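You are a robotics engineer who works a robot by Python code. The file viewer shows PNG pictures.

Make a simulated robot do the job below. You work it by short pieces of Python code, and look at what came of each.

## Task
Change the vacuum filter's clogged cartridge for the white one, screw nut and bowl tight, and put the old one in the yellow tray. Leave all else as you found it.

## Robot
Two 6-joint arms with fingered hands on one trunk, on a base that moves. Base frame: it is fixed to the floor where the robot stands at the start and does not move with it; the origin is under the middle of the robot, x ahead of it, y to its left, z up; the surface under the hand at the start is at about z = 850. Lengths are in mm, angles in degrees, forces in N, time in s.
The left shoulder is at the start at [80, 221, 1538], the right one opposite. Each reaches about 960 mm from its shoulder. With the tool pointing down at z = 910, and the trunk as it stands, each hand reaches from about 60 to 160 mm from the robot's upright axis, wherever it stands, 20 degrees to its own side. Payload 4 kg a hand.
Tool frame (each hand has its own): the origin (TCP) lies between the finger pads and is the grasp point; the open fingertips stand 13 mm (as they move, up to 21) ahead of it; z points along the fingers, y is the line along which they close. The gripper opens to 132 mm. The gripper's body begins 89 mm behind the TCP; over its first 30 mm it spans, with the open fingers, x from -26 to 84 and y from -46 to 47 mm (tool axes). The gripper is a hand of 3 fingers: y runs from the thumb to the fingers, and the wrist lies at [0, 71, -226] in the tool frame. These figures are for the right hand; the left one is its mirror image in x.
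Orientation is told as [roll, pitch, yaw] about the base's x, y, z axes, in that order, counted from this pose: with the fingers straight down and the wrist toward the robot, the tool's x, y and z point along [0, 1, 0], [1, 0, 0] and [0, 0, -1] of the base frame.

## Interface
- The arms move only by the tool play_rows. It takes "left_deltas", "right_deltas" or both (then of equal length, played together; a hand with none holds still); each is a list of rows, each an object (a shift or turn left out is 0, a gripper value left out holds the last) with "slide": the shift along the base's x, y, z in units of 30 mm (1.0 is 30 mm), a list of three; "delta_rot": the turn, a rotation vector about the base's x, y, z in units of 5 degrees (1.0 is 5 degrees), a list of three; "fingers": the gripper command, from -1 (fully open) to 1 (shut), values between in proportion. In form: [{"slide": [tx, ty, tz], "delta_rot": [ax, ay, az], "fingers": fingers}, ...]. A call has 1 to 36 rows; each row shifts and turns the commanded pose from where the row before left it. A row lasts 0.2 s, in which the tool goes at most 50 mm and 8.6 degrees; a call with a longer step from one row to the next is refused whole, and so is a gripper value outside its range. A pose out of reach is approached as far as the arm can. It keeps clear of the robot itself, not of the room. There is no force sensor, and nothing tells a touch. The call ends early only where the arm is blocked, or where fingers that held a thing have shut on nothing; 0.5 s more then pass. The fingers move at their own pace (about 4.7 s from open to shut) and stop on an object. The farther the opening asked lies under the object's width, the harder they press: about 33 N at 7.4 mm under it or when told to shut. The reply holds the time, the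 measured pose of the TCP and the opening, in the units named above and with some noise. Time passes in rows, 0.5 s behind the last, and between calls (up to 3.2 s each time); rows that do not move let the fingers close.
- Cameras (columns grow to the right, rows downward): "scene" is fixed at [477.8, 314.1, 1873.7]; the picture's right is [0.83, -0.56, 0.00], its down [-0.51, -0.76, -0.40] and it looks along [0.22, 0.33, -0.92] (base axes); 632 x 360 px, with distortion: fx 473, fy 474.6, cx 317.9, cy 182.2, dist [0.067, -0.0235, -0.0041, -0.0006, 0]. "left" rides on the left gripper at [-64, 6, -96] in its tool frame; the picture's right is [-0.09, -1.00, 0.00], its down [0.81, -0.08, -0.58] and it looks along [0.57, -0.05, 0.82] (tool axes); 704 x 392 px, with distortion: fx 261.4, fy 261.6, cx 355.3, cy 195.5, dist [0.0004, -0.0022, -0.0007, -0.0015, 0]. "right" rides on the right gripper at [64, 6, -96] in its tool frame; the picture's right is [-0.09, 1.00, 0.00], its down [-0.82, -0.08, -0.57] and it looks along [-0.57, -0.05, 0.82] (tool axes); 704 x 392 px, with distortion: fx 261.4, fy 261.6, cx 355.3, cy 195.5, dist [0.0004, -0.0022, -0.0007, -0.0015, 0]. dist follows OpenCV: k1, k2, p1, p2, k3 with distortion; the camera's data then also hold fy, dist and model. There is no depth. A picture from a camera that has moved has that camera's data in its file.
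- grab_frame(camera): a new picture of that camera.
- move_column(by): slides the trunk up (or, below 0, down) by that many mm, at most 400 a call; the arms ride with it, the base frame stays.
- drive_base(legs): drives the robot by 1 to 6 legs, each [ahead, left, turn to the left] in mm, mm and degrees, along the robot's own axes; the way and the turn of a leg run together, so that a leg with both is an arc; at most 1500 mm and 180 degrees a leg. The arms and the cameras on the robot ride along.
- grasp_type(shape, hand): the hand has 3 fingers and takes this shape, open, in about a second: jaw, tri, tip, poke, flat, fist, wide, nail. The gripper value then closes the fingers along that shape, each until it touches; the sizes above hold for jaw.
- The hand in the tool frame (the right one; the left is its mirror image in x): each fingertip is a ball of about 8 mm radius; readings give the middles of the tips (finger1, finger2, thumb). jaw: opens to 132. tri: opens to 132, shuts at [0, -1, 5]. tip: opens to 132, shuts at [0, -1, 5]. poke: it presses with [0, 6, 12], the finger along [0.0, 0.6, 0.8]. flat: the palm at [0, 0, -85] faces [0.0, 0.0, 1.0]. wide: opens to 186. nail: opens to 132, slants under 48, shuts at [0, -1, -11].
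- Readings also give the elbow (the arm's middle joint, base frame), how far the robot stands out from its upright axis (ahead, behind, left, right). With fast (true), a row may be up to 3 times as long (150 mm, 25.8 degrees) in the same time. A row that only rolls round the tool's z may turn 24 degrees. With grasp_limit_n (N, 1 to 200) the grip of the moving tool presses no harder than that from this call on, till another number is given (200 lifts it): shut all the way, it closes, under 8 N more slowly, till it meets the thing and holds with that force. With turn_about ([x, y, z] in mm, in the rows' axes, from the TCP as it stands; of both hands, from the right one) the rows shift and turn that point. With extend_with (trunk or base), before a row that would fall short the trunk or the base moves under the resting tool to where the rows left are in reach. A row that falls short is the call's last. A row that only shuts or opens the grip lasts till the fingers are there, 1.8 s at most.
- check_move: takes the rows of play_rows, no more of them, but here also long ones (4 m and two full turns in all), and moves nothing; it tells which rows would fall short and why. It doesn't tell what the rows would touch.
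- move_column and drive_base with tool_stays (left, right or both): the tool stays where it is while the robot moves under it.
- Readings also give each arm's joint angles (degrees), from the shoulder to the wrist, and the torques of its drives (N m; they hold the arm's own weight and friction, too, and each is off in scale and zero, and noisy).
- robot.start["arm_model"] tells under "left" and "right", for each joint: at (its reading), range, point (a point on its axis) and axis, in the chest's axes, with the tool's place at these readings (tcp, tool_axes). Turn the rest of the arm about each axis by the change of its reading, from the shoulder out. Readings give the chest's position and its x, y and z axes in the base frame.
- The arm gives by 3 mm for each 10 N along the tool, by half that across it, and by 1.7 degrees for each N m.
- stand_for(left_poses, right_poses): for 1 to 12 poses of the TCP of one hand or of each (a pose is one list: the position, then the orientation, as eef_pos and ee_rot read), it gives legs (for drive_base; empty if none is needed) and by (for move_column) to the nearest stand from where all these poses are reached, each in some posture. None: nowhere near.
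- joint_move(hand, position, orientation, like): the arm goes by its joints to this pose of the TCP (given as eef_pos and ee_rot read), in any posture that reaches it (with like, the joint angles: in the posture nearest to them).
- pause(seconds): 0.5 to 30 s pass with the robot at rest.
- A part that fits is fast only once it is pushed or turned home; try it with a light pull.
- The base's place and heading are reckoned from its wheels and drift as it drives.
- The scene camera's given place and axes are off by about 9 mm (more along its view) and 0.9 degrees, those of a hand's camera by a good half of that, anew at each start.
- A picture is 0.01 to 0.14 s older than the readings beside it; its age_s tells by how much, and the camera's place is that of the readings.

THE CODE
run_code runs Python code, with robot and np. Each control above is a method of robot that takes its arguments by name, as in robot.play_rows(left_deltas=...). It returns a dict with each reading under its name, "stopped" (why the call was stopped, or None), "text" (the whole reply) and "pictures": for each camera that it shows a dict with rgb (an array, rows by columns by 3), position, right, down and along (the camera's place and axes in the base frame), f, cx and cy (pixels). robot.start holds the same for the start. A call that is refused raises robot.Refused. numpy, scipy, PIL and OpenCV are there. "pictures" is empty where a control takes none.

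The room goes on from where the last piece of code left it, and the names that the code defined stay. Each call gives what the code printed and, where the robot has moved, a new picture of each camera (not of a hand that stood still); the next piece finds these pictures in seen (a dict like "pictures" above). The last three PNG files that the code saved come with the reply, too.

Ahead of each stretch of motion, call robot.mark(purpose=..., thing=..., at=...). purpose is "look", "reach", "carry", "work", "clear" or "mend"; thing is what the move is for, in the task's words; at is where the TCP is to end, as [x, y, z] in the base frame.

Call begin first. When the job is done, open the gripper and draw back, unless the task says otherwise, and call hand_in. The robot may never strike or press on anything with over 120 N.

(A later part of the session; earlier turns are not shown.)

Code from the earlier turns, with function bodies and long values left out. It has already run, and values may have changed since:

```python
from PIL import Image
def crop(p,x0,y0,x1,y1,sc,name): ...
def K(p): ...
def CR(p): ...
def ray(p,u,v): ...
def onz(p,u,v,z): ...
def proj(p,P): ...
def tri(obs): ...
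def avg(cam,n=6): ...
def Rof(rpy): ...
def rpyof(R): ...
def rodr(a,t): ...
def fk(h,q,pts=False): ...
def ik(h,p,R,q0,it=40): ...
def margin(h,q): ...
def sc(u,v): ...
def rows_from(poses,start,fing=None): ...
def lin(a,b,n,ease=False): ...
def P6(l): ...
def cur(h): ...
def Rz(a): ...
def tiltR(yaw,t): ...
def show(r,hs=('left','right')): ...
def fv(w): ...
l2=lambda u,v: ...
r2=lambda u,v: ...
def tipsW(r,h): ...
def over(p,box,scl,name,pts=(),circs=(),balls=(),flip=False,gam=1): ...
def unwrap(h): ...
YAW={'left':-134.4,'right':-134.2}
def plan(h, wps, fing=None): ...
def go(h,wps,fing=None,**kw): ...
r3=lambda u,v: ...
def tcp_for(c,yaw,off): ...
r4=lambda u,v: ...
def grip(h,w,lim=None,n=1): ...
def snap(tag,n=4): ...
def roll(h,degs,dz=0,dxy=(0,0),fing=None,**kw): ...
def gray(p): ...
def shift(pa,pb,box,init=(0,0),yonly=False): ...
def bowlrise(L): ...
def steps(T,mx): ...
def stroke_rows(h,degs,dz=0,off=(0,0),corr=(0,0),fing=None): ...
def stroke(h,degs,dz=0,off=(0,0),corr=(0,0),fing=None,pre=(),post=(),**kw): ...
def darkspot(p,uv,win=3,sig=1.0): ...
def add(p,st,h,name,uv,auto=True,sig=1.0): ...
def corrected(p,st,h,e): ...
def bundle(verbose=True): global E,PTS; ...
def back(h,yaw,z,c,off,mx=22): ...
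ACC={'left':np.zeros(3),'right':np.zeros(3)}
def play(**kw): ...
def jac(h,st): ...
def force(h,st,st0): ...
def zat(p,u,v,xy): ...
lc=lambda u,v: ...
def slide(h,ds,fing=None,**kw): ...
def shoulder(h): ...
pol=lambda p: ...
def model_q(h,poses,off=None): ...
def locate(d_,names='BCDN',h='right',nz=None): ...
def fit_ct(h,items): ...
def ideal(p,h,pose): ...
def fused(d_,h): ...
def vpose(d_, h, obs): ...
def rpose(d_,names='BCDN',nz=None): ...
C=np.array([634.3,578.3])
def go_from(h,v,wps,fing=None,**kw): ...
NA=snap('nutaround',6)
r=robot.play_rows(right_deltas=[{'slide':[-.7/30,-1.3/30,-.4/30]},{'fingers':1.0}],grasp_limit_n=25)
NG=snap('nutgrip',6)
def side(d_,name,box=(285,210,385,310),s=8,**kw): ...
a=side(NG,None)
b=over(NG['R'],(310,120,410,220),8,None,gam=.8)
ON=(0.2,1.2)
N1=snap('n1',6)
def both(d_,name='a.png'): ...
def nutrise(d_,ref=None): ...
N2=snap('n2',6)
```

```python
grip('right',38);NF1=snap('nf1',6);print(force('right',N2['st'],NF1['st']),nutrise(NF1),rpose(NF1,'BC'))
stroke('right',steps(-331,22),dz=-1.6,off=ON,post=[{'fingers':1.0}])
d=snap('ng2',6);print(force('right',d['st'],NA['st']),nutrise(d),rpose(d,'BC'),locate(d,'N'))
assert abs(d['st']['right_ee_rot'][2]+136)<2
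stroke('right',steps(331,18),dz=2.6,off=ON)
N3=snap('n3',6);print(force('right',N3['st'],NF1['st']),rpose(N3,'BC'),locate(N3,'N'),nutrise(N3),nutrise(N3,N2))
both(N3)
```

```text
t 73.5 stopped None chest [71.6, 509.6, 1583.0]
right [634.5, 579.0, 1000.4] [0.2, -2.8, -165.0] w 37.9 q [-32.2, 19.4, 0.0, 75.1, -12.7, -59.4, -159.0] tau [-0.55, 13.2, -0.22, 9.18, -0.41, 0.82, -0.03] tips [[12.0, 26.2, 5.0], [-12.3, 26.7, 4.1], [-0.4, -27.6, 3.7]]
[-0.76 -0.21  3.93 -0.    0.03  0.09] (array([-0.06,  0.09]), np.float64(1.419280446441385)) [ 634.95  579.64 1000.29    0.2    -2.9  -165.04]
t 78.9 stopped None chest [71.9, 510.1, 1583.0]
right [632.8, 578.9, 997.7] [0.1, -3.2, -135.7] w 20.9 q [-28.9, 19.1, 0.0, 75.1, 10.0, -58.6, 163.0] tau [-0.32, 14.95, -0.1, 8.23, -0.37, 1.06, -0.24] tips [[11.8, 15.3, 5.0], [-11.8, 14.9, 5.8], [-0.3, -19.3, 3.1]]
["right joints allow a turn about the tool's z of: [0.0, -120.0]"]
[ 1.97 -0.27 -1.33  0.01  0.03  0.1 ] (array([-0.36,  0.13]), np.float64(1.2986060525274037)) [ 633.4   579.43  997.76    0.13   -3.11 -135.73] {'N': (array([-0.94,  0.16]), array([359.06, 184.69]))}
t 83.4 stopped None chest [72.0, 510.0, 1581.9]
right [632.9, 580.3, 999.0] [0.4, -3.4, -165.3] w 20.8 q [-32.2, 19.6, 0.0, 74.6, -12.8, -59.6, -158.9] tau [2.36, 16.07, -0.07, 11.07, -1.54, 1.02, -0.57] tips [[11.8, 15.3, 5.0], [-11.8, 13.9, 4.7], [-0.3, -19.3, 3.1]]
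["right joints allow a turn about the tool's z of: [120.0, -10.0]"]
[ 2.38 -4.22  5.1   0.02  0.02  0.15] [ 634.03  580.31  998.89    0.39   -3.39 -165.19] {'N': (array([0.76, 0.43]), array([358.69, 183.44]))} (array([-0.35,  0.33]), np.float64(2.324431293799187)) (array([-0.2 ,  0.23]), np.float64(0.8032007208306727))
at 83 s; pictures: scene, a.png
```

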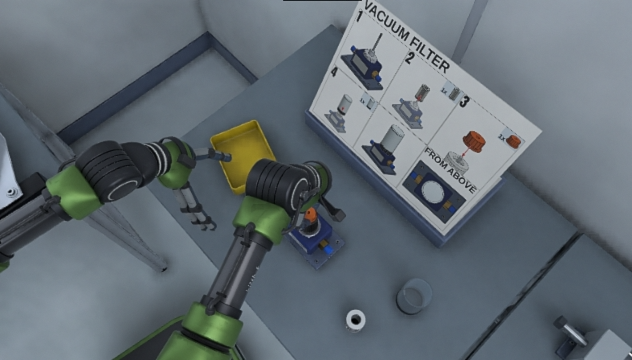

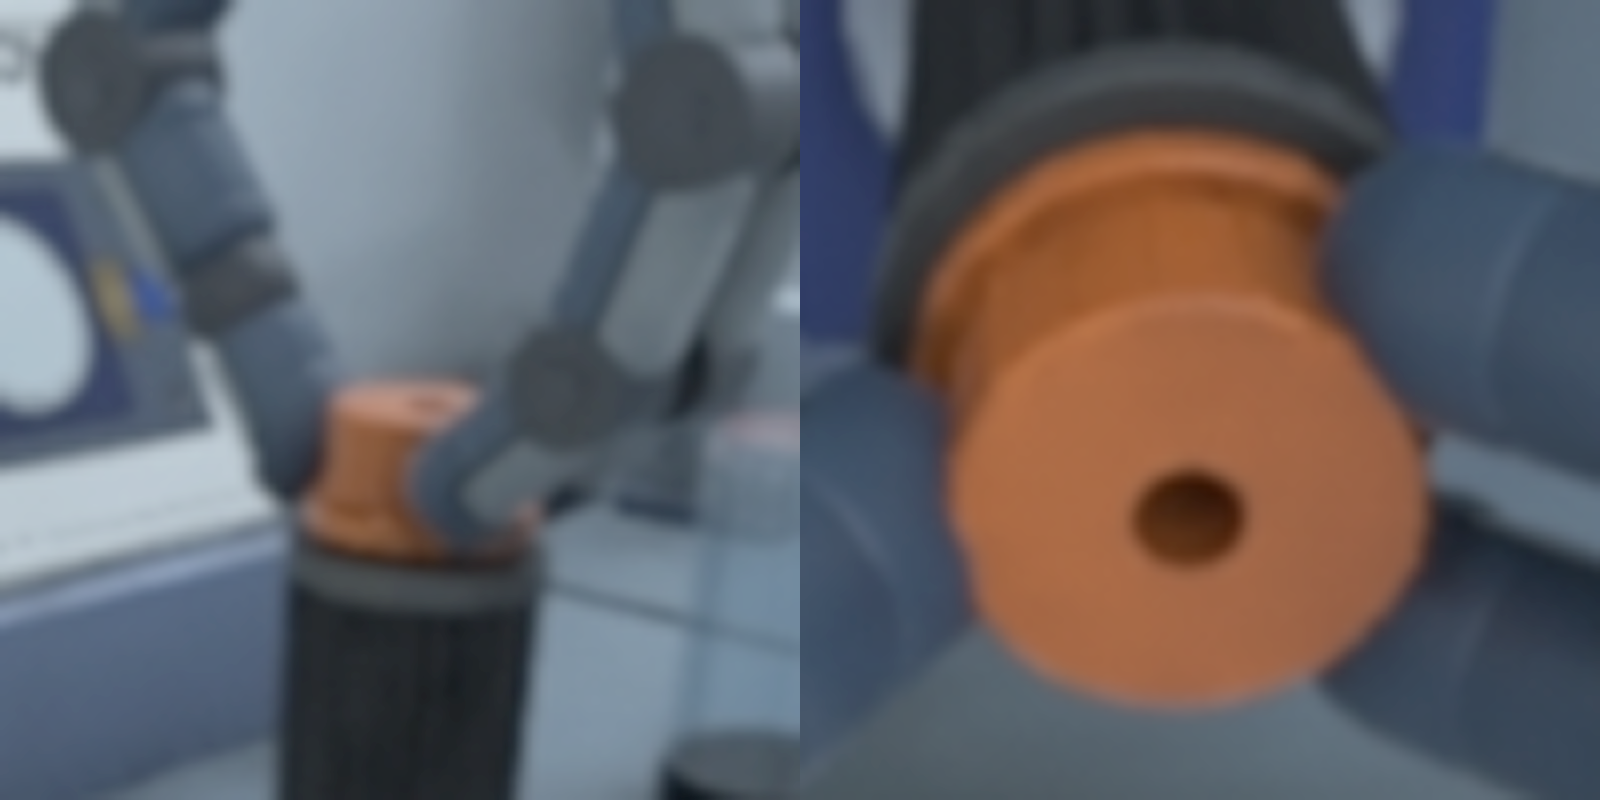

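```python
grip('right',38);NF2=snap('nf2',6);v=rpose(NF2,'BC');print(force('right',N3['st'],NF2['st']),nutrise(NF2),v,ACC['right'])
stroke('right',steps(-331,22),dz=999.0-v[2],off=ON,corr=tcp_for(C,195,ON)-v[:2])
d0_=snap('na3',6);v=rpose(d0_,'BC');e=tcp_for(C,-136,ON)-v[:2];print(v,e,locate(d0_,'N'))
assert abs(v[5]+136)<2
r=robot.play_rows(right_deltas=([{'slide':[e[0]/30,e[1]/30,0],'fingers':1.0}] if np.linalg.norm(e)>1 else [])+[{'fingers':1.0}]);show(r,('right',))
d=snap('ng3',6);print(force('right',d['st'],d0_['st']),nutrise(d),rpose(d,'BC'),locate(d,'N'))
stroke('right',steps(331,18),dz=2.6,off=ON)
N4=snap('n4',6);print(force('right',N4['st'],NF2['st']),rpose(N4,'BC'),locate(N4,'N'),nutrise(N4),nutrise(N4,N3))
both(N4)
```

```text
t 84.7 stopped None chest [72.1, 508.9, 1581.7]
right [634.7, 577.5, 1002.0] [0.3, -3.1, -165.1] w 37.6 q [-32.2, 19.5, 0.0, 75.0, -12.8, -59.6, -159.0] tau [-0.55, 13.65, -0.24, 8.62, -0.5, 0.99, -0.11] tips [[11.4, 26.8, 4.6], [-11.5, 26.9, 4.9], [0.1, -28.4, 3.6]]
[ 1.24 -4.47  6.16  0.04  0.01  0.06] (array([0.03, 0.02]), np.float64(2.0662755773745336)) [ 635.16  578.55 1001.39    0.32   -3.05 -165.17] [-79.53 162.01  44.43]
t 88.7 stopped None chest [72.2, 509.0, 1581.7]
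right [634.7, 579.4, 999.6] [0.1, -3.1, -136.1] w 37.1 q [-28.8, 19.4, 0.0, 75.1, 9.8, -58.7, 163.3] tau [-0.17, 13.49, 0.2, 8.4, -0.08, 0.96, -0.03] tips [[11.4, 26.8, 4.6], [-11.5, 26.9, 4.9], [0.1, -28.4, 3.6]]
["right joints allow a turn about the tool's z of: [0.0, -120.0]"]
[ 635.12  578.92  999.61    0.18   -3.14 -136.09] [-0.09  0.36] {'N': (array([-1.3 ,  0.42]), array([360.69, 186.06]))}
t 90.3 stopped None chest [72.6, 509.2, 1581.7]
right [634.2, 578.2, 999.4] [0.0, -3.1, -136.1] w 20.7 q [-28.8, 19.4, 0.0, 75.0, 9.9, -58.7, 163.2] tau [-0.66, 15.17, -0.1, 8.86, -0.3, 0.89, -0.05] tips [[11.9, 17.0, 4.6], [-12.3, 16.4, 4.9], [0.1, -17.3, 3.2]]
[-0.51 -0.69  2.77 -0.07 -0.01 -0.01] (array([-0.24,  0.09]), np.float64(2.052369555307125)) [ 634.94  579.01  999.58    0.04   -3.14 -136.02] {'N': (array([-1.93,  0.9 ]), array([360.81, 186.44]))}
t 94.9 stopped None chest [72.2, 508.5, 1581.7]
right [635.0, 578.4, 999.7] [0.2, -3.3, -164.9] w 20.7 q [-32.1, 19.8, 0.0, 74.6, -12.4, -59.6, -159.3] tau [-0.73, 17.04, 0.68, 10.59, -0.29, 1.84, 0.03] tips [[11.9, 17.0, 4.6], [-12.3, 16.4, 4.9], [0.1, -17.3, 3.2]]
["right joints allow a turn about the tool's z of: [120.0, -10.0]"]
[2.09 2.22 3.01 0.02 0.01 0.02] [ 635.33  579.25  999.74    0.25   -3.36 -164.92] {'N': (array([-0.96,  2.39]), array([361.19, 185.69]))} (array([ 0.23, -0.11]), np.float64(3.6127883611067126)) (array([ 0.61, -0.46]), np.float64(1.167861115941091))
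at 95 s; pictures: scene, a.png
```

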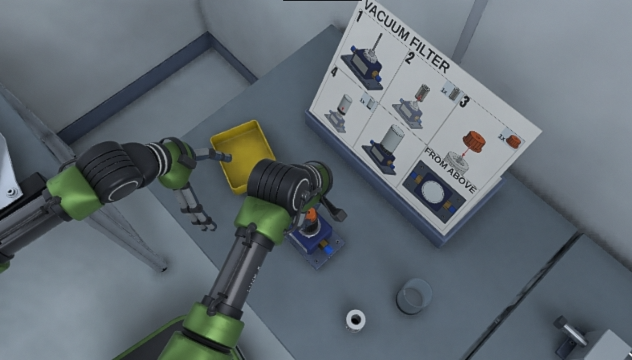

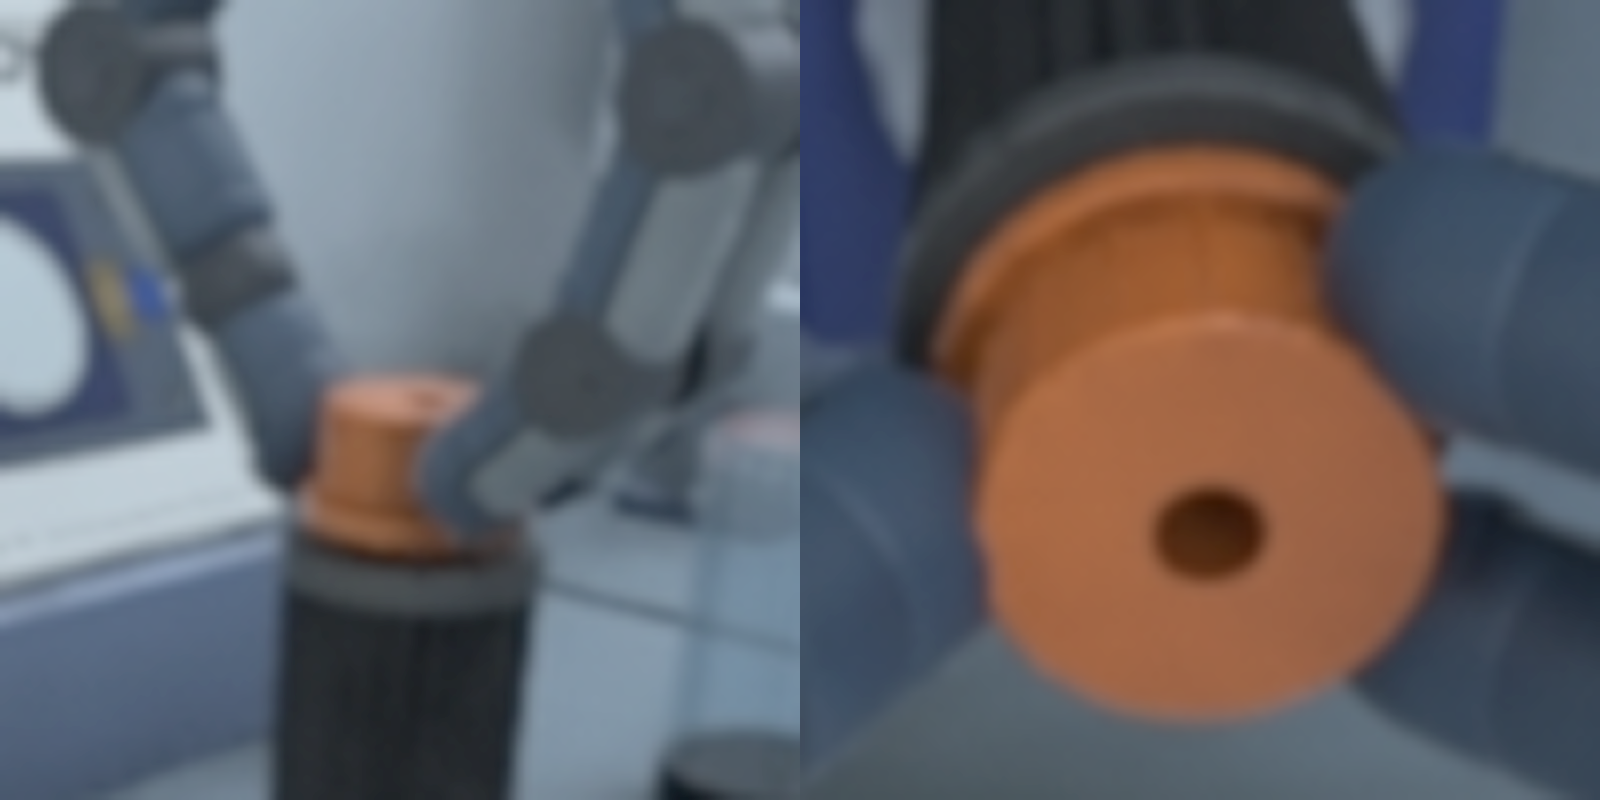

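```python
def nut_cycle(zg,prev):
    grip('right',38);F=snap('nf',6);v=rpose(F,'BC');print('held was',force('right',prev['st'],F['st']),nutrise(F),v)
    stroke('right',steps(-331,22),dz=zg-v[2],off=ON,corr=tcp_for(C,195,ON)-v[:2])
    d0_=snap('na',6);v=rpose(d0_,'BC');e=tcp_for(C,-136,ON)-v[:2];print(v,e,locate(d0_,'N'))
    assert abs(v[5]+136)<2
    r=robot.play_rows(right_deltas=([{'slide':[e[0]/30,e[1]/30,0],'fingers':1.0}] if np.linalg.norm(e)>1 else [])+[{'fingers':1.0}]);show(r,('right',))
    d=snap('ng',6);print(force('right',d['st'],d0_['st']),nutrise(d),rpose(d,'BC'),locate(d,'N'))
    stroke('right',steps(331,18),dz=2.6,off=ON)
    N=snap('n',6);print(force('right',N['st'],F['st']),rpose(N,'BC'),locate(N,'N'),nutrise(N),nutrise(N,prev))
    both(N);return N,F
N5,NF3=nut_cycle(999.8,N4)
```

```text
t 96.0 stopped None chest [72.2, 509.0, 1581.7]
right [636.0, 579.9, 1000.9] [0.1, -3.1, -165.0] w 37.7 q [-32.1, 19.8, 0.0, 74.7, -12.5, -59.6, -159.1] tau [-0.14, 13.91, 0.19, 7.93, -0.57, 0.86, -0.06] tips [[12.2, 26.2, 5.1], [-10.9, 27.0, 5.5], [0.1, -28.3, 3.9]]
held was [ 2.    2.62  3.38  0.03 -0.01  0.14] (array([-0.06,  0.12]), np.float64(3.0478176198626463)) [ 635.82  580.57 1000.91    0.1    -3.08 -165.  ]
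t 100.1 stopped None chest [72.2, 508.7, 1581.7]
right [634.9, 575.7, 998.1] [0.1, -2.8, -136.0] w 37.7 q [-28.6, 19.0, 0.0, 75.5, 10.3, -58.6, 162.8] tau [-1.63, 14.2, -0.04, 8.46, -0.28, 0.79, -0.09] tips [[12.2, 26.2, 5.1], [-10.9, 27.0, 5.5], [0.1, -28.3, 3.9]]
["right joints allow a turn about the tool's z of: [0.0, -120.0]"]
[ 634.19  576.87  998.72    0.04   -2.83 -135.89] [0.83 2.41] {'N': (array([-1.66,  1.02]), array([356.94, 189.94]))}
t 101.1 stopped None chest [72.0, 509.0, 1581.8]
right [634.9, 580.1, 1001.1] [0.1, -2.8, -135.9] w 18.4 q [-28.8, 19.4, 0.0, 75.0, 10.2, -58.5, 162.8] tau [0.05, 12.97, 0.31, 8.58, -0.22, 0.95, -0.14] tips [[12.3, 20.0, 4.6], [-12.4, 18.3, 6.3], [-0.4, -19.5, 5.0]]
[ 1.09 -0.4  -1.62  0.1   0.02 -0.03] (array([-0.03,  0.07]), np.float64(2.8775290286084387)) [ 635.31  579.9   999.94    0.17   -2.85 -135.81] {'N': (array([-2.26,  0.72]), array([362.81, 186.44]))}
t 105.7 stopped None chest [72.3, 509.9, 1582.0]
right [635.1, 578.9, 998.7] [0.3, -3.3, -165.2] w 19.5 q [-32.1, 19.8, 0.0, 74.6, -12.7, -59.6, -159.0] tau [-1.0, 14.11, 0.04, 8.88, -0.46, 0.61, -0.02] tips [[11.9, 17.2, 5.0], [-12.5, 16.8, 4.7], [0.2, -17.1, 3.0]]
["right joints allow a turn about the tool's z of: [120.0, -10.0]"]
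[-2.21 -0.13  2.9  -0.02 -0.03 -0.01] [ 636.06  579.13 1000.25    0.3    -3.26 -165.17] {'N': (array([-2.18,  2.81]), array([363.19, 186.69]))} (array([-0.02,  0.09]), np.float64(4.442883086637597)) (array([-0.24,  0.19]), np.float64(0.7863387270943728))
at 106 s; pictures: scene, a.png
```

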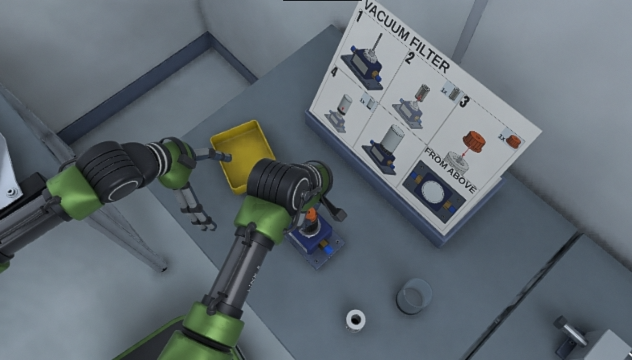

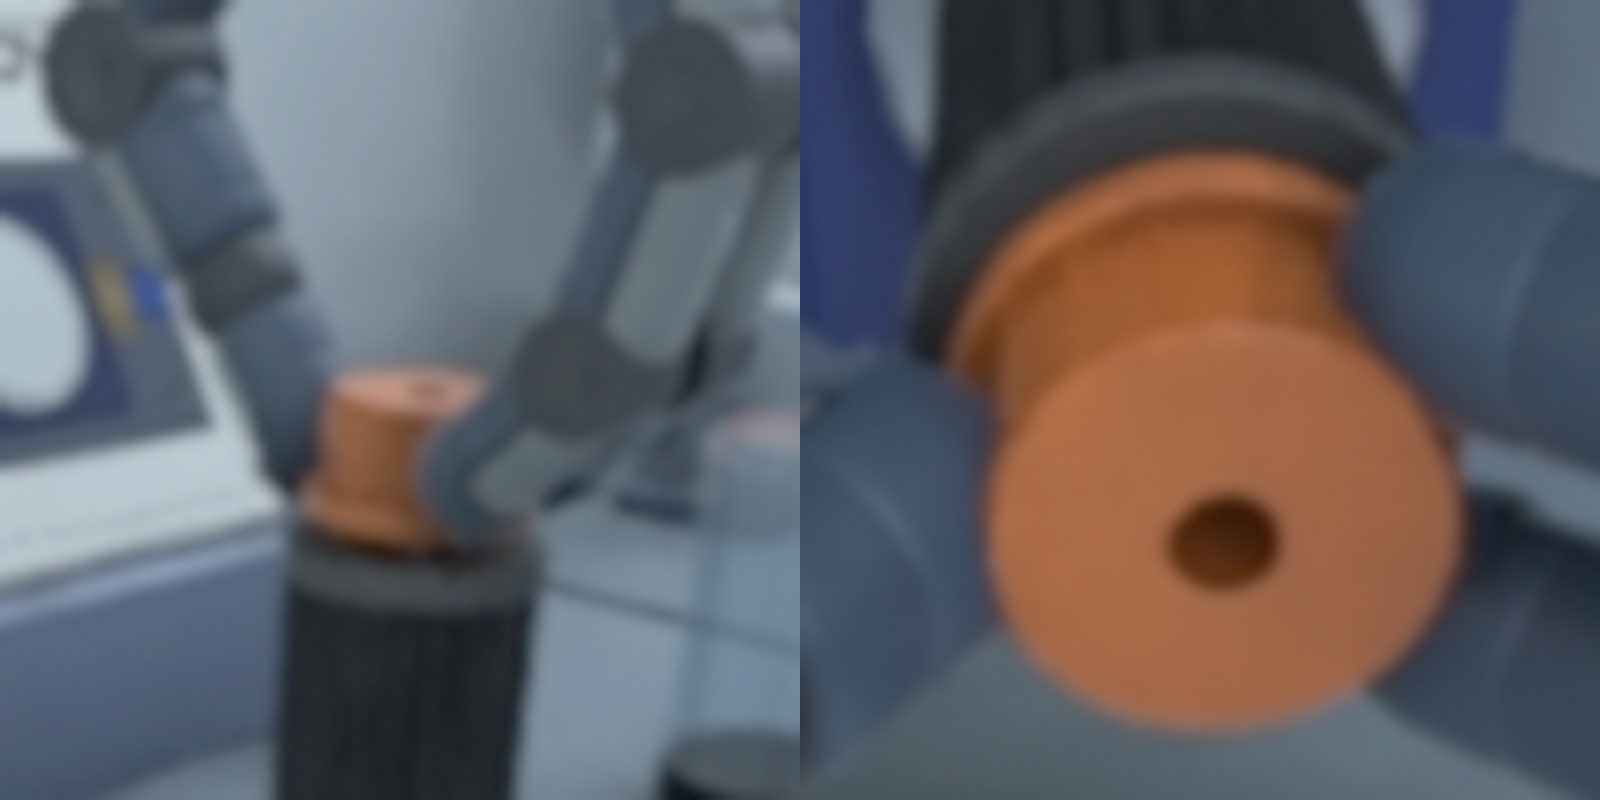

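```python
slide('right',[[0,0,1.5],[0,0,1.5]])
N6=snap('n6',6);print(force('right',N6['st'],NF3['st']),rpose(N6,'BC'),locate(N6,'N',nz=1000),nutrise(N6),nutrise(N6,N5));both(N6)
```

```text
t 106.2 stopped None chest [74.1, 508.4, 1582.1]
right [635.1, 578.9, 998.9] [0.3, -3.5, -165.2] w 19.0 q [-32.1, 19.7, 0.0, 74.8, -12.5, -59.8, -159.2] tau [-0.42, 16.68, 0.1, 11.29, -0.54, 0.6, -0.09] tips [[11.9, 17.2, 5.0], [-12.5, 16.8, 4.7], [0.2, -17.1, 3.0]]
[-3.48 -1.23  9.43  0.02 -0.01  0.01] [ 636.08  579.46  999.98    0.25   -3.43 -165.08] {'N': (array([-0.44, -0.85]), array([363.19, 186.56]))} (array([-0.56,  0.12]), np.float64(4.646572100960461)) (array([-0.54,  0.03]), np.float64(0.2540741957340002))
at 106 s; pictures: scene, a.png
```

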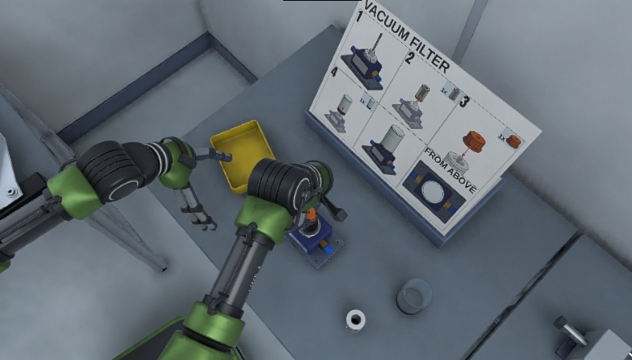

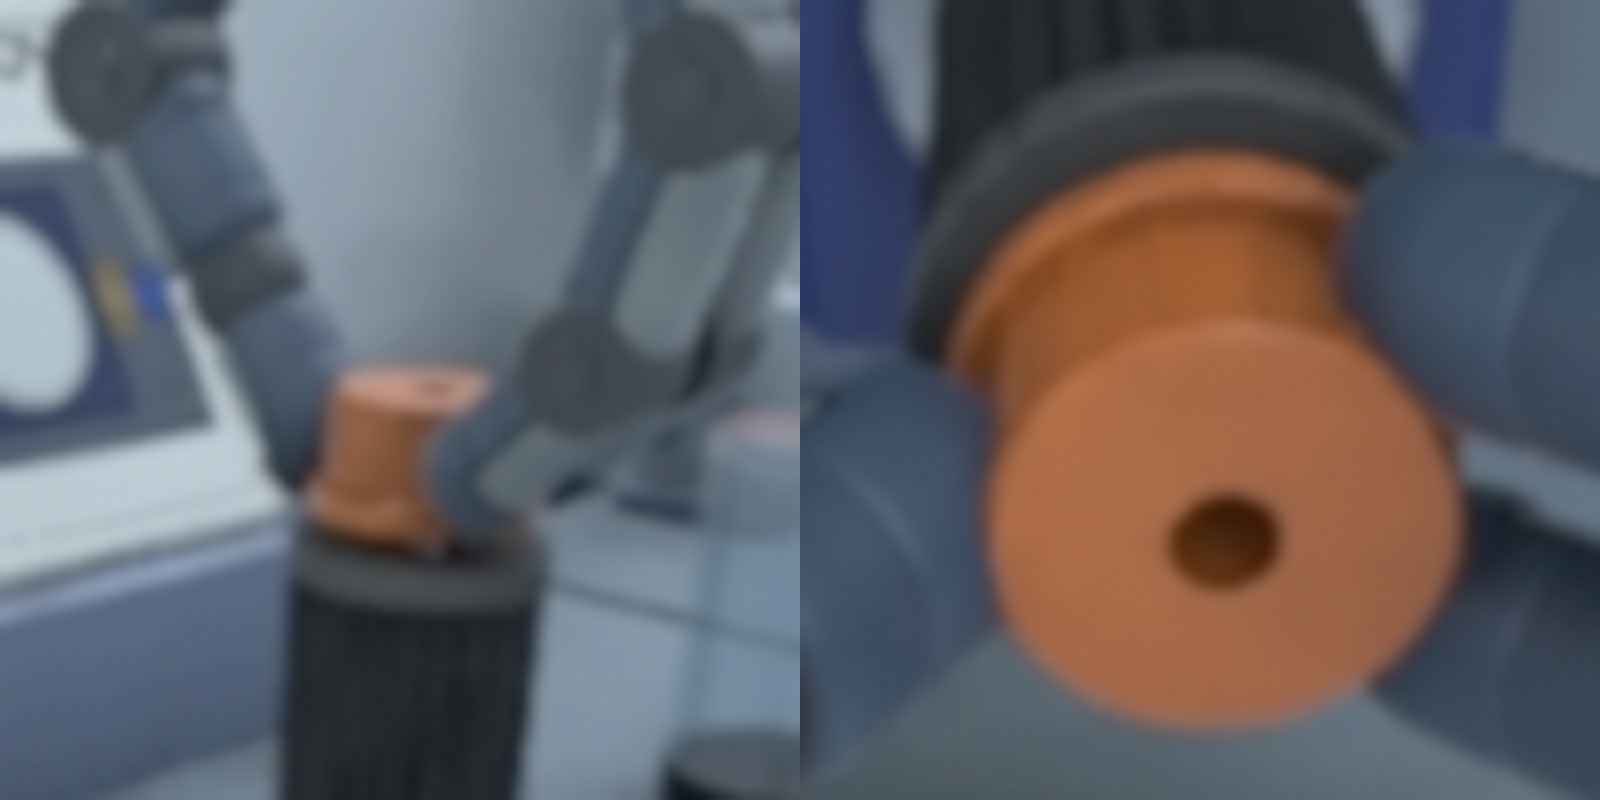

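```python
def nut_cycle(zg,prev,dz=3.2):
    grip('right',38);F=snap('nf',6);v=rpose(F,'BC');print('held was',force('right',prev['st'],F['st']),nutrise(F),v,v[:3]-ACC['right'])
    stroke('right',steps(-331,22),dz=zg-v[2],off=ON,corr=0.5*(tcp_for(C,195,ON)-v[:2]))
    d0_=snap('na',6);v=rpose(d0_,'BC');e=np.r_[tcp_for(C,-136,ON),zg]-v[:3];print(v,e,v[:3]-ACC['right'])
    assert abs(v[5]+136)<2
    r=robot.play_rows(right_deltas=([{'slide':list(e*.8/30)}] if np.linalg.norm(e)>1.4 else [])+[{'fingers':1.0}]);show(r,('right',))
    d=snap('ng',6);print(force('right',d['st'],d0_['st']),nutrise(d),rpose(d,'BC'),locate(d,'N',nz=999))
    stroke('right',steps(331,18),dz=dz,off=ON)
    N=snap('n',6);print(force('right',N['st'],F['st']),rpose(N,'BC'),locate(N,'N',nz=1000),nutrise(N),nutrise(N,prev))
    both(N);return N,F
N7,NF4=nut_cycle(1000.5,N6)
```

```text
t 107.4 stopped None chest [71.3, 510.0, 1582.2]
right [635.6, 579.1, 1003.8] [0.0, -3.1, -165.2] w 38.6 q [-32.1, 19.8, 0.0, 75.3, -12.4, -60.1, -159.2] tau [-0.76, 13.7, 0.15, 8.68, -0.5, 0.86, -0.02] tips [[11.6, 27.2, 4.8], [-12.1, 27.0, 5.1], [-0.3, -28.6, 4.0]]
held was [-2.72 -1.54  8.4   0.03  0.02  0.  ] (array([-0.1 ,  0.09]), np.float64(4.3517261989946805)) [ 636.05  579.69 1003.87    0.03   -3.08 -165.14] [714.92 416.79 954.74]
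t 111.3 stopped None chest [71.1, 510.1, 1582.2]
right [633.8, 578.9, 1002.2] [-0.1, -2.9, -135.9] w 38.6 q [-28.8, 19.2, 0.0, 75.6, 10.1, -58.9, 163.2] tau [-1.37, 13.35, 0.34, 8.61, -0.34, 1.07, -0.04] tips [[11.6, 27.2, 4.8], [-12.1, 27.0, 5.1], [-0.3, -28.6, 4.0]]
["right joints allow a turn about the tool's z of: [0.0, -120.0]"]
[ 634.64  579.44 1001.89   -0.01   -2.85 -135.93] [ 0.39 -0.16 -1.39] [714.21 416.5  956.13]
t 113.3 stopped None chest [71.2, 510.0, 1582.2]
right [634.5, 578.5, 1000.0] [0.1, -3.2, -135.9] w 19.8 q [-28.8, 19.4, 0.0, 75.2, 10.0, -59.0, 163.0] tau [-0.83, 15.36, -0.33, 8.49, -0.18, 1.04, -0.03] tips [[11.7, 17.0, 5.1], [-11.3, 15.7, 5.4], [-0.2, -17.7, 3.0]]
[-0.22 -0.14  2.16  0.02  0.06  0.02] (array([-0.06,  0.01]), np.float64(4.075390802788531)) [ 635.24  579.29 1000.64    0.04   -3.16 -135.89] {'N': (array([ 0.87, -0.23]), array([361.31, 186.44]))}
t 117.9 stopped None chest [70.8, 510.0, 1582.2]
right [635.5, 579.0, 1004.1] [0.2, -3.1, -165.1] w 19.2 q [-32.1, 19.7, 0.0, 75.3, -12.6, -60.1, -159.2] tau [-0.08, 13.58, -0.51, 9.18, -0.37, 1.08, -0.08] tips [[11.7, 17.0, 5.1], [-12.3, 16.7, 6.5], [-0.2, -17.7, 3.0]]
["right joints allow a turn about the tool's z of: [120.0, -10.0]"]
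[ 0.79  0.23 -0.33  0.06  0.02  0.11] [ 635.66  579.34 1004.07    0.25   -3.07 -165.11] {'N': (array([-0.55,  1.86]), array([362.19, 186.31]))} (array([0.06, 0.05]), np.float64(7.882574631893828)) (array([ 0.63, -0.07]), np.float64(2.77416374154208))
at 118 s; pictures: scene, right, a.png
```

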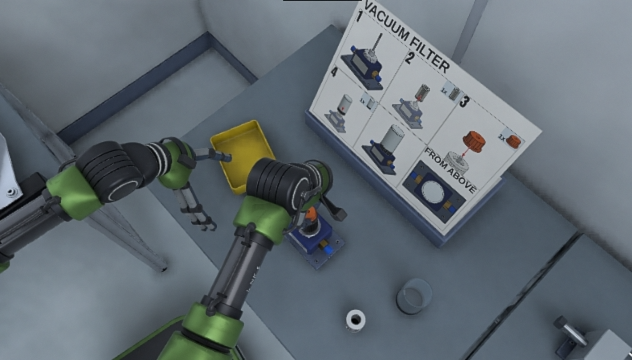

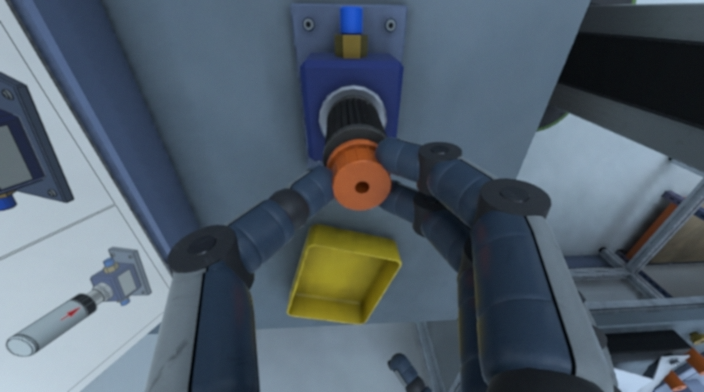

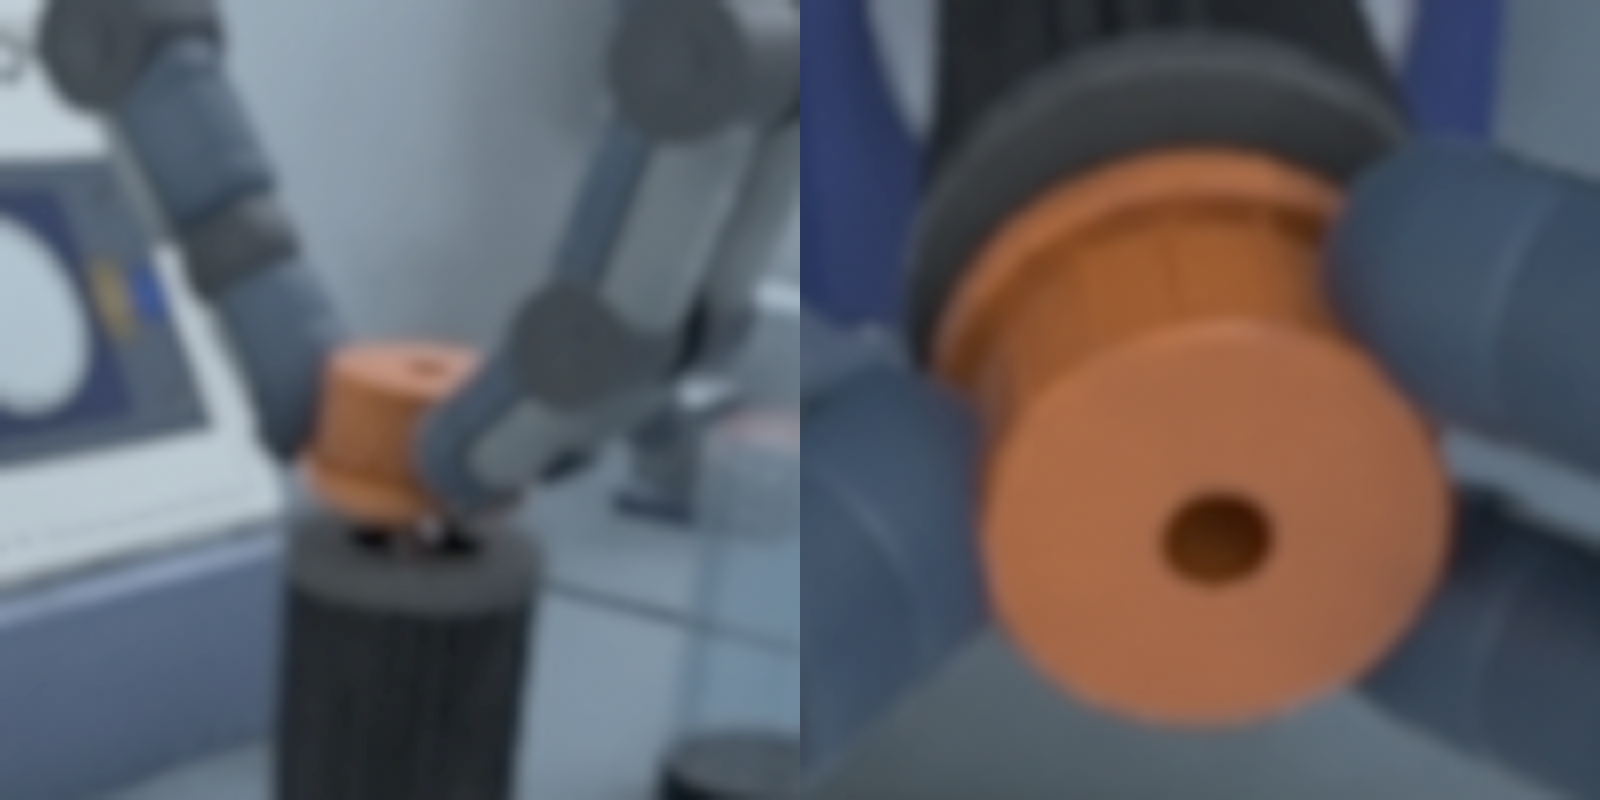

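```python
NUTREF=N7;vN=rpose(N7,'BC');ACC_N=ACC['right'].copy()
robot.mark(purpose='carry',thing='nut (hold it aside)',at=[620,165,1050])
slide('right',[[0,0,3],[0,0,6],[0,0,10],[0,0,12]])
N8=snap('nutup',8);print(rpose(N8,'BC'))
LF=corrected(N8['L'],N8['st'],'left',E['left'])
a=over(LF,(285,210,385,310),8,None,flip=True,gam=.7);b=over(N8['R'],(305,70,425,220),5,None,gam=.7);b=np.pad(b,((0,50),(0,0),(0,0)));Image.fromarray(np.hstack([a,b])).save('a.png')
p7=ideal(N7['R'],'right',vN)
over(p7,(270,210,420,340),6,'b.png');over(LF,(420,0,704,150),4,'c.png');
```

```text
t 119.2 stopped None chest [71.0, 510.0, 1582.2]
right [636.8, 577.8, 1034.9] [0.1, -3.1, -165.3] w 19.5 q [-32.0, 19.7, 0.0, 80.4, -12.0, -65.0, -160.3] tau [-0.52, 14.67, 0.13, 8.41, -0.34, 0.86, -0.11] tips [[12.6, 16.0, 5.1], [-12.3, 16.7, 6.5], [-0.2, -17.7, 3.0]]
[ 635.96  578.48 1034.87    0.06   -3.08 -165.26]
at 119 s; pictures: scene, right, a.png, b.png, c.png
```

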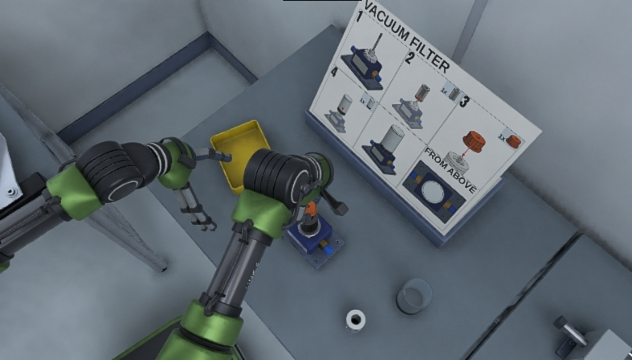

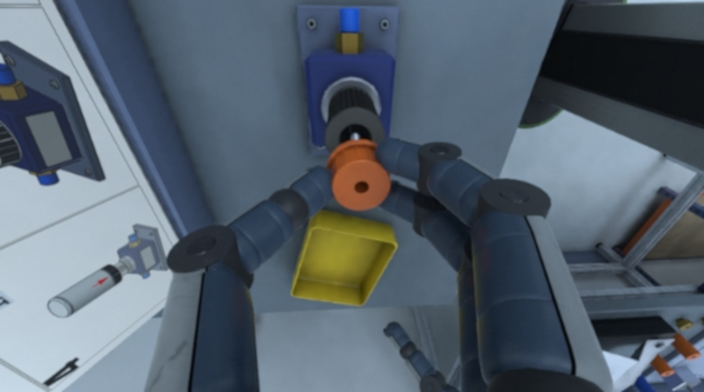

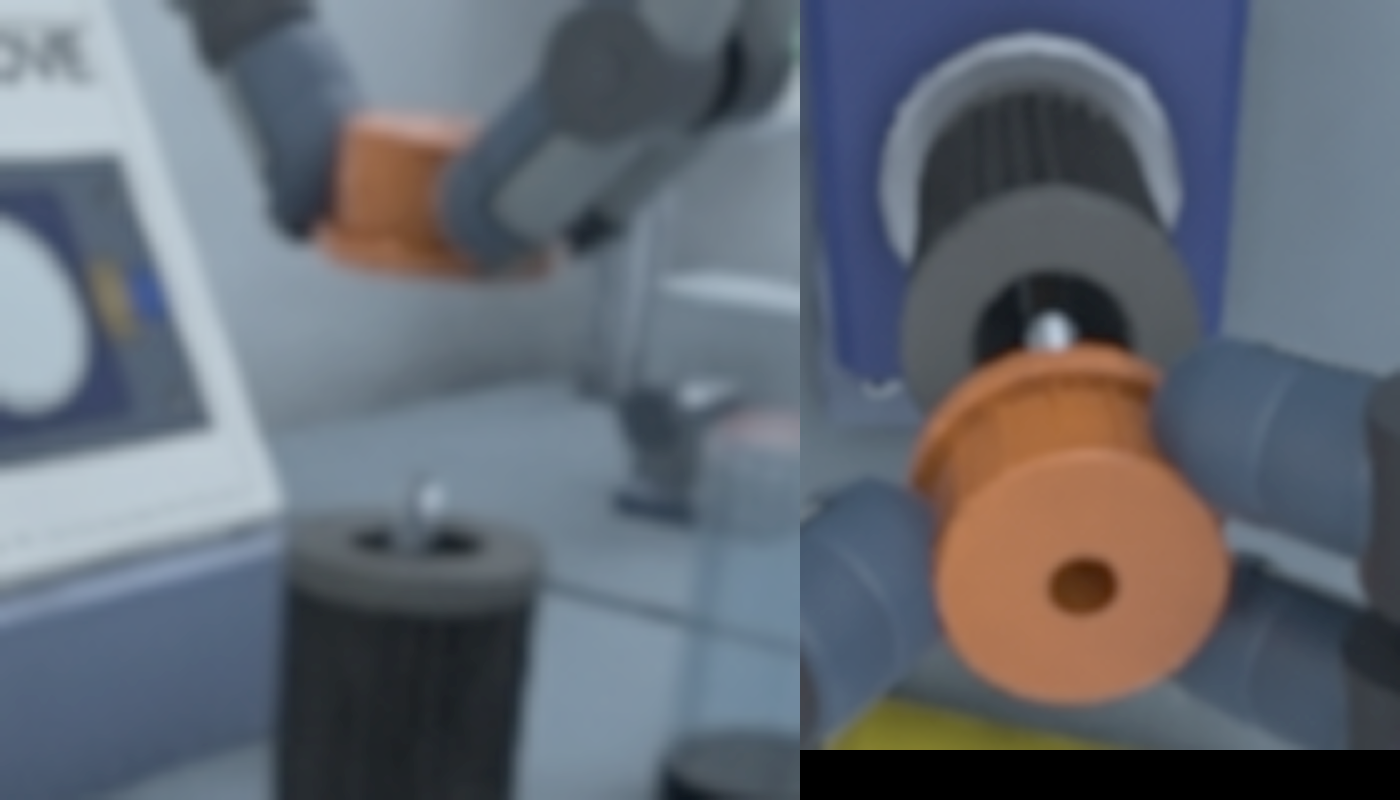

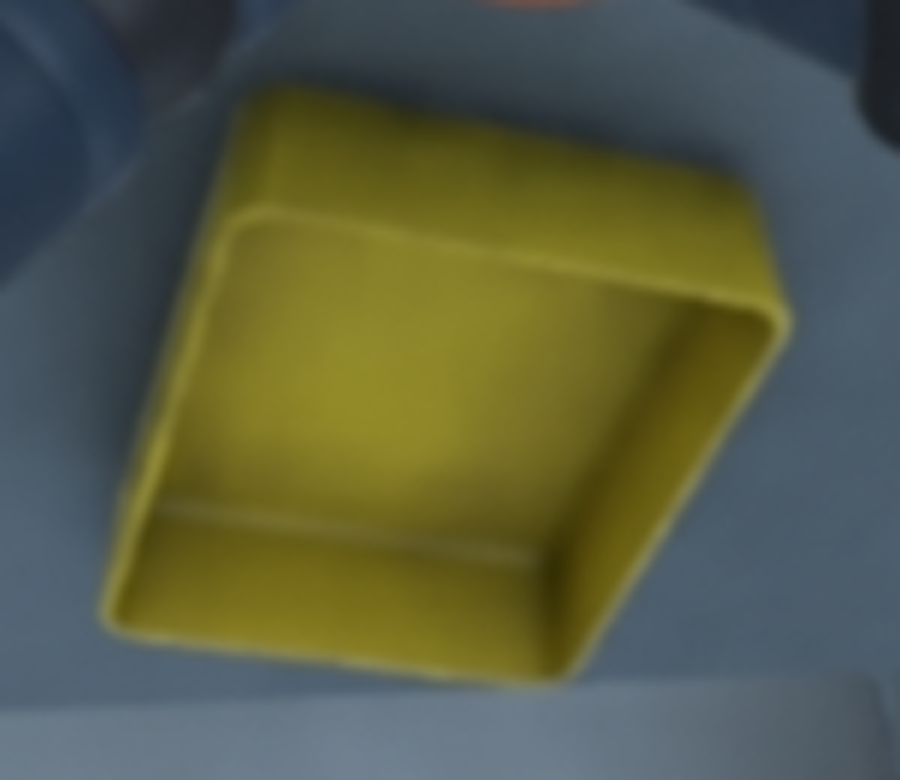

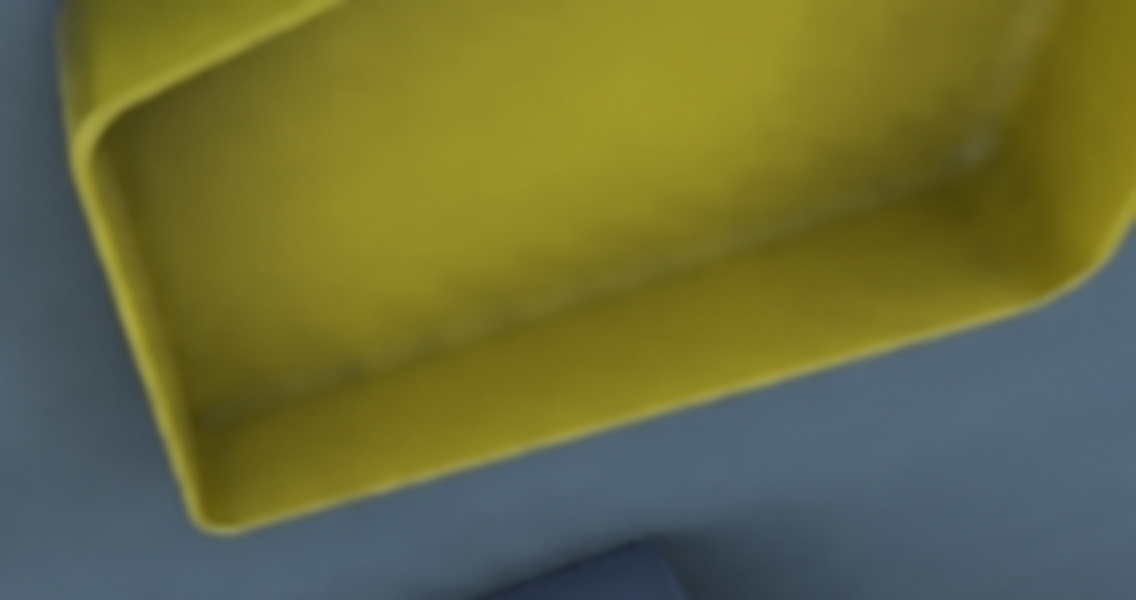

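```python
pr=lambda u,v:(p7,270+u/6-.5,210+v/6-.5);pl=lambda u,v:(LF,420+u/4-.5,v/4-.5)
cs=[tri([pr(240,220),pl(208,525)]),tri([pr(780,315),pl(92,130)]),tri([pr(110,622),pl(1085,278)])];print(cs)
TR=(cs[1][0]+cs[2][0])/2;print('tray',TR)
lz=lambda u,v:(LF,285+(800-u)/8-.5,210+(800-v)/8-.5)
print('rod tip',zat(*lz(424,478),C),'cart top',zat(*lz(418,541),C),'nut top',zat(*lz(440,122),C),'nut bottom',zat(*lz(435,268),C))
print(shoulder('left'),shoulder('right'))
YAW['left']=-134.4;vl=fused(N8,'left');vr=rpose(N8,'BC');vr[5]+=360
n=16
PR=lin(vr,[640,165,1060,0.1,-3.1,148],n,True)
PL=[vl]*3+lin(vl,[*C,1025,0,0,-170],n-3,True)
tt=np.arange(1,n-2)/(n-3)
for i in range(3,n):PL[i]=PL[i]+[0,0,22*np.sin(np.pi*tt[i-3]),0,0,0]
for a,b,c,d_ in zip(PR,model_q('right',PR),PL,model_q('left',PL)):print(a.round(0),b[2],c.round(0),d_[2])
print(model_q('left',[[*C,1025,0,0,-170],[*C,970,0,0,-170],[*C,1055,0,0,-170],[*TR[:2],905,0,0,-140],[606,368,1000,0,0,-185],[606,368,900,0,0,-185],[606,368,900,0,0,-195]]))
```

```text
[(array([655.73, 736.06, 886.34]), [0.73, 0.73]), (array([545.9 , 752.7 , 885.52]), [0.46, 0.46]), (array([677.5 , 879.33, 884.01]), [1.91, 1.91])]
tray [611.7  816.01 884.77]
rod tip [634.05 578.06 988.72] cart top [634.1 578.1 979.8] nut top [ 635.46  579.45 1034.95] nut bottom [ 634.76  578.75 1016.77]
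[142.38 730.54] [148.65 288.88]
[ 636.  567. 1036.    0.   -3.  193.] 11.9 [ 508.  718. 1002.   30.   -0. -134.] 31.7
[ 636.  544. 1037.    0.   -3.  191.] 12.3 [ 508.  718. 1002.   30.   -0. -134.] 31.7
[ 637.  515. 1039.    0.   -3.  188.] 12.7 [ 508.  718. 1002.   30.   -0. -134.] 31.7
[ 637.  487. 1040.    0.   -3.  184.] 13.0 [ 512.  713. 1008.   29.   -0. -136.] 31.0
[ 637.  458. 1042.    0.   -3.  181.] 13.1 [ 521.  703. 1015.   27.   -0. -138.] 31.0
[ 637.  429. 1044.    0.   -3.  178.] 13.1 [ 532.  691. 1021.   24.   -0. -141.] 31.5
[ 638.  400. 1046.    0.   -3.  175.] 13.1 [ 543.  679. 1027.   21.   -0. -144.] 32.4
[ 638.  372. 1047.    0.   -3.  171.] 12.9 [ 554.  667. 1031.   19.   -0. -148.] 33.8
[ 638.  343. 1049.    0.   -3.  168.] 12.8 [ 565.  654. 1034.   16.   -0. -151.] 35.7
[ 639.  314. 1051.    0.   -3.  165.] 12.5 [ 577.  642. 1036.   14.   -0. -154.] 36.6
[ 639.  286. 1053.    0.   -3.  162.] 12.3 [ 588.  630. 1037.   11.   -0. -157.] 34.3
[ 639.  257. 1054.    0.   -3.  158.] 12.1 [ 599.  618. 1037.    8.   -0. -160.] 32.1
[ 639.  228. 1056.    0.   -3.  155.] 11.9 [ 610.  605. 1035.    6.   -0. -163.] 30.0
[ 640.  199. 1058.    0.   -3.  152.] 11.8 [ 621.  593. 1033.    3.   -0. -166.] 27.9
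[ 640.  176. 1059.    0.   -3.  149.] 11.8 [ 630.  583. 1029.    1.   -0. -169.] 26.4
[ 640.  165. 1060.    0.   -3.  148.] 11.8 [ 634.  578. 1025.    0.    0. -170.] 25.8
[(True, array([ -22.4,   10.5,    0. ,   90.8,  -21.4,  -67.4, -146.2]), 25.8), (True, array([ -22.4,   10.4,    0. ,   81.7,  -23.1,  -58.9, -142.3]), 29.7), (True, array([ -22.4,   11.1,    0. ,   95.1,  -20.7,  -71.9, -148. ]), 24.0), (True, array([   4.7,    6.1,    0. ,   76.3,  -27.8,  -51.3, -134. ]), 38.0), (True, array([ -43.4,   23.5,    0. ,   68.2,  -26.6,  -61. , -135.7]), 36.3), (True, array([ -43.5,   29.3,    0. ,   41.5,  -35.1,  -42.9, -122.2]), 39.5), (True, array([ -42.3,   27.5,    0. ,   44.5,  -27.4,  -38.4, -137. ]), 35.0)]
at 119 s; pictures: none, as the robot has not moved
```

```python
def go2(vl,PL,vr,PR,fl=None,fr=None,**kw):
    RL=rows_from(P6(PL),P6([vl])[0],fl);RR=rows_from(P6(PR),P6([vr])[0],fr)
    c=robot.check_move(left_deltas=RL,right_deltas=RR)['text']
    if 'every row is in reach' not in c: print(c);raise RuntimeError('reach')
    r=robot.play_rows(left_deltas=RL,right_deltas=RR,**kw);YAW['left']=PL[-1][5];YAW['right']=PR[-1][5];show(r)
    ex=[l for l in r['text'].split('\n') if not l.startswith(('left_','right_','time_s','trunk','robot x','stands','chest'))]
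    if ex:print(ex)
    return r
LPARK=vl.copy()
PL=[vl]*3+lin(vl,[*C,1020,0,0,-165],n-3,True)
for i in range(3,n):PL[i]=PL[i]+[0,0,22*np.sin(np.pi*tt[i-3]),0,0,0]
robot.mark(purpose='reach',thing='old clogged cartridge',at=[634,578,970])
go2(vl,PL,vr,PR,fl=fv(60))
O1=snap('oldhover',6);v=fused(O1,'left');print(v)
p=ideal(O1['L'],'left',v)
over(p,(270,0,440,190),6,'a.png',pts=[PTS[k] for k in 'ABCD']+[[*C,988]],circs=[([*C,979],19),([*C,979],9.7)],gam=.8);
```

```text
t 123.7 stopped None chest [73.5, 506.5, 1580.9]
left [634.7, 580.1, 1018.3] [-0.2, 0.0, -164.9] w 60.0 q [-22.9, 10.8, 0.0, 89.7, -24.8, -68.6, -140.4] tau [0.17, 13.32, 0.46, 7.75, -0.29, 0.43, 0.01] tips [[-12.3, 37.5, 5.6], [12.0, 37.6, 4.3], [0.2, -39.0, 4.3]]
right [640.3, 166.8, 1058.2] [0.3, -3.1, 148.1] w 19.5 q [12.4, 10.8, 0.0, 96.9, -12.9, -72.7, -159.8] tau [-1.03, 10.9, 0.21, 8.62, -0.56, 0.87, -0.05] tips [[12.6, 16.0, 5.1], [-12.3, 16.7, 6.5], [-0.2, -17.7, 3.0]]
["left joints allow a turn about the tool's z of: [20.0, -80.0]", "right joints allow a turn about the tool's z of: [80.0, -10.0]"]
[ 634.49  579.31 1018.78   -0.15   -0.02 -164.96]
at 124 s; pictures: scene, right, left, a.png
```

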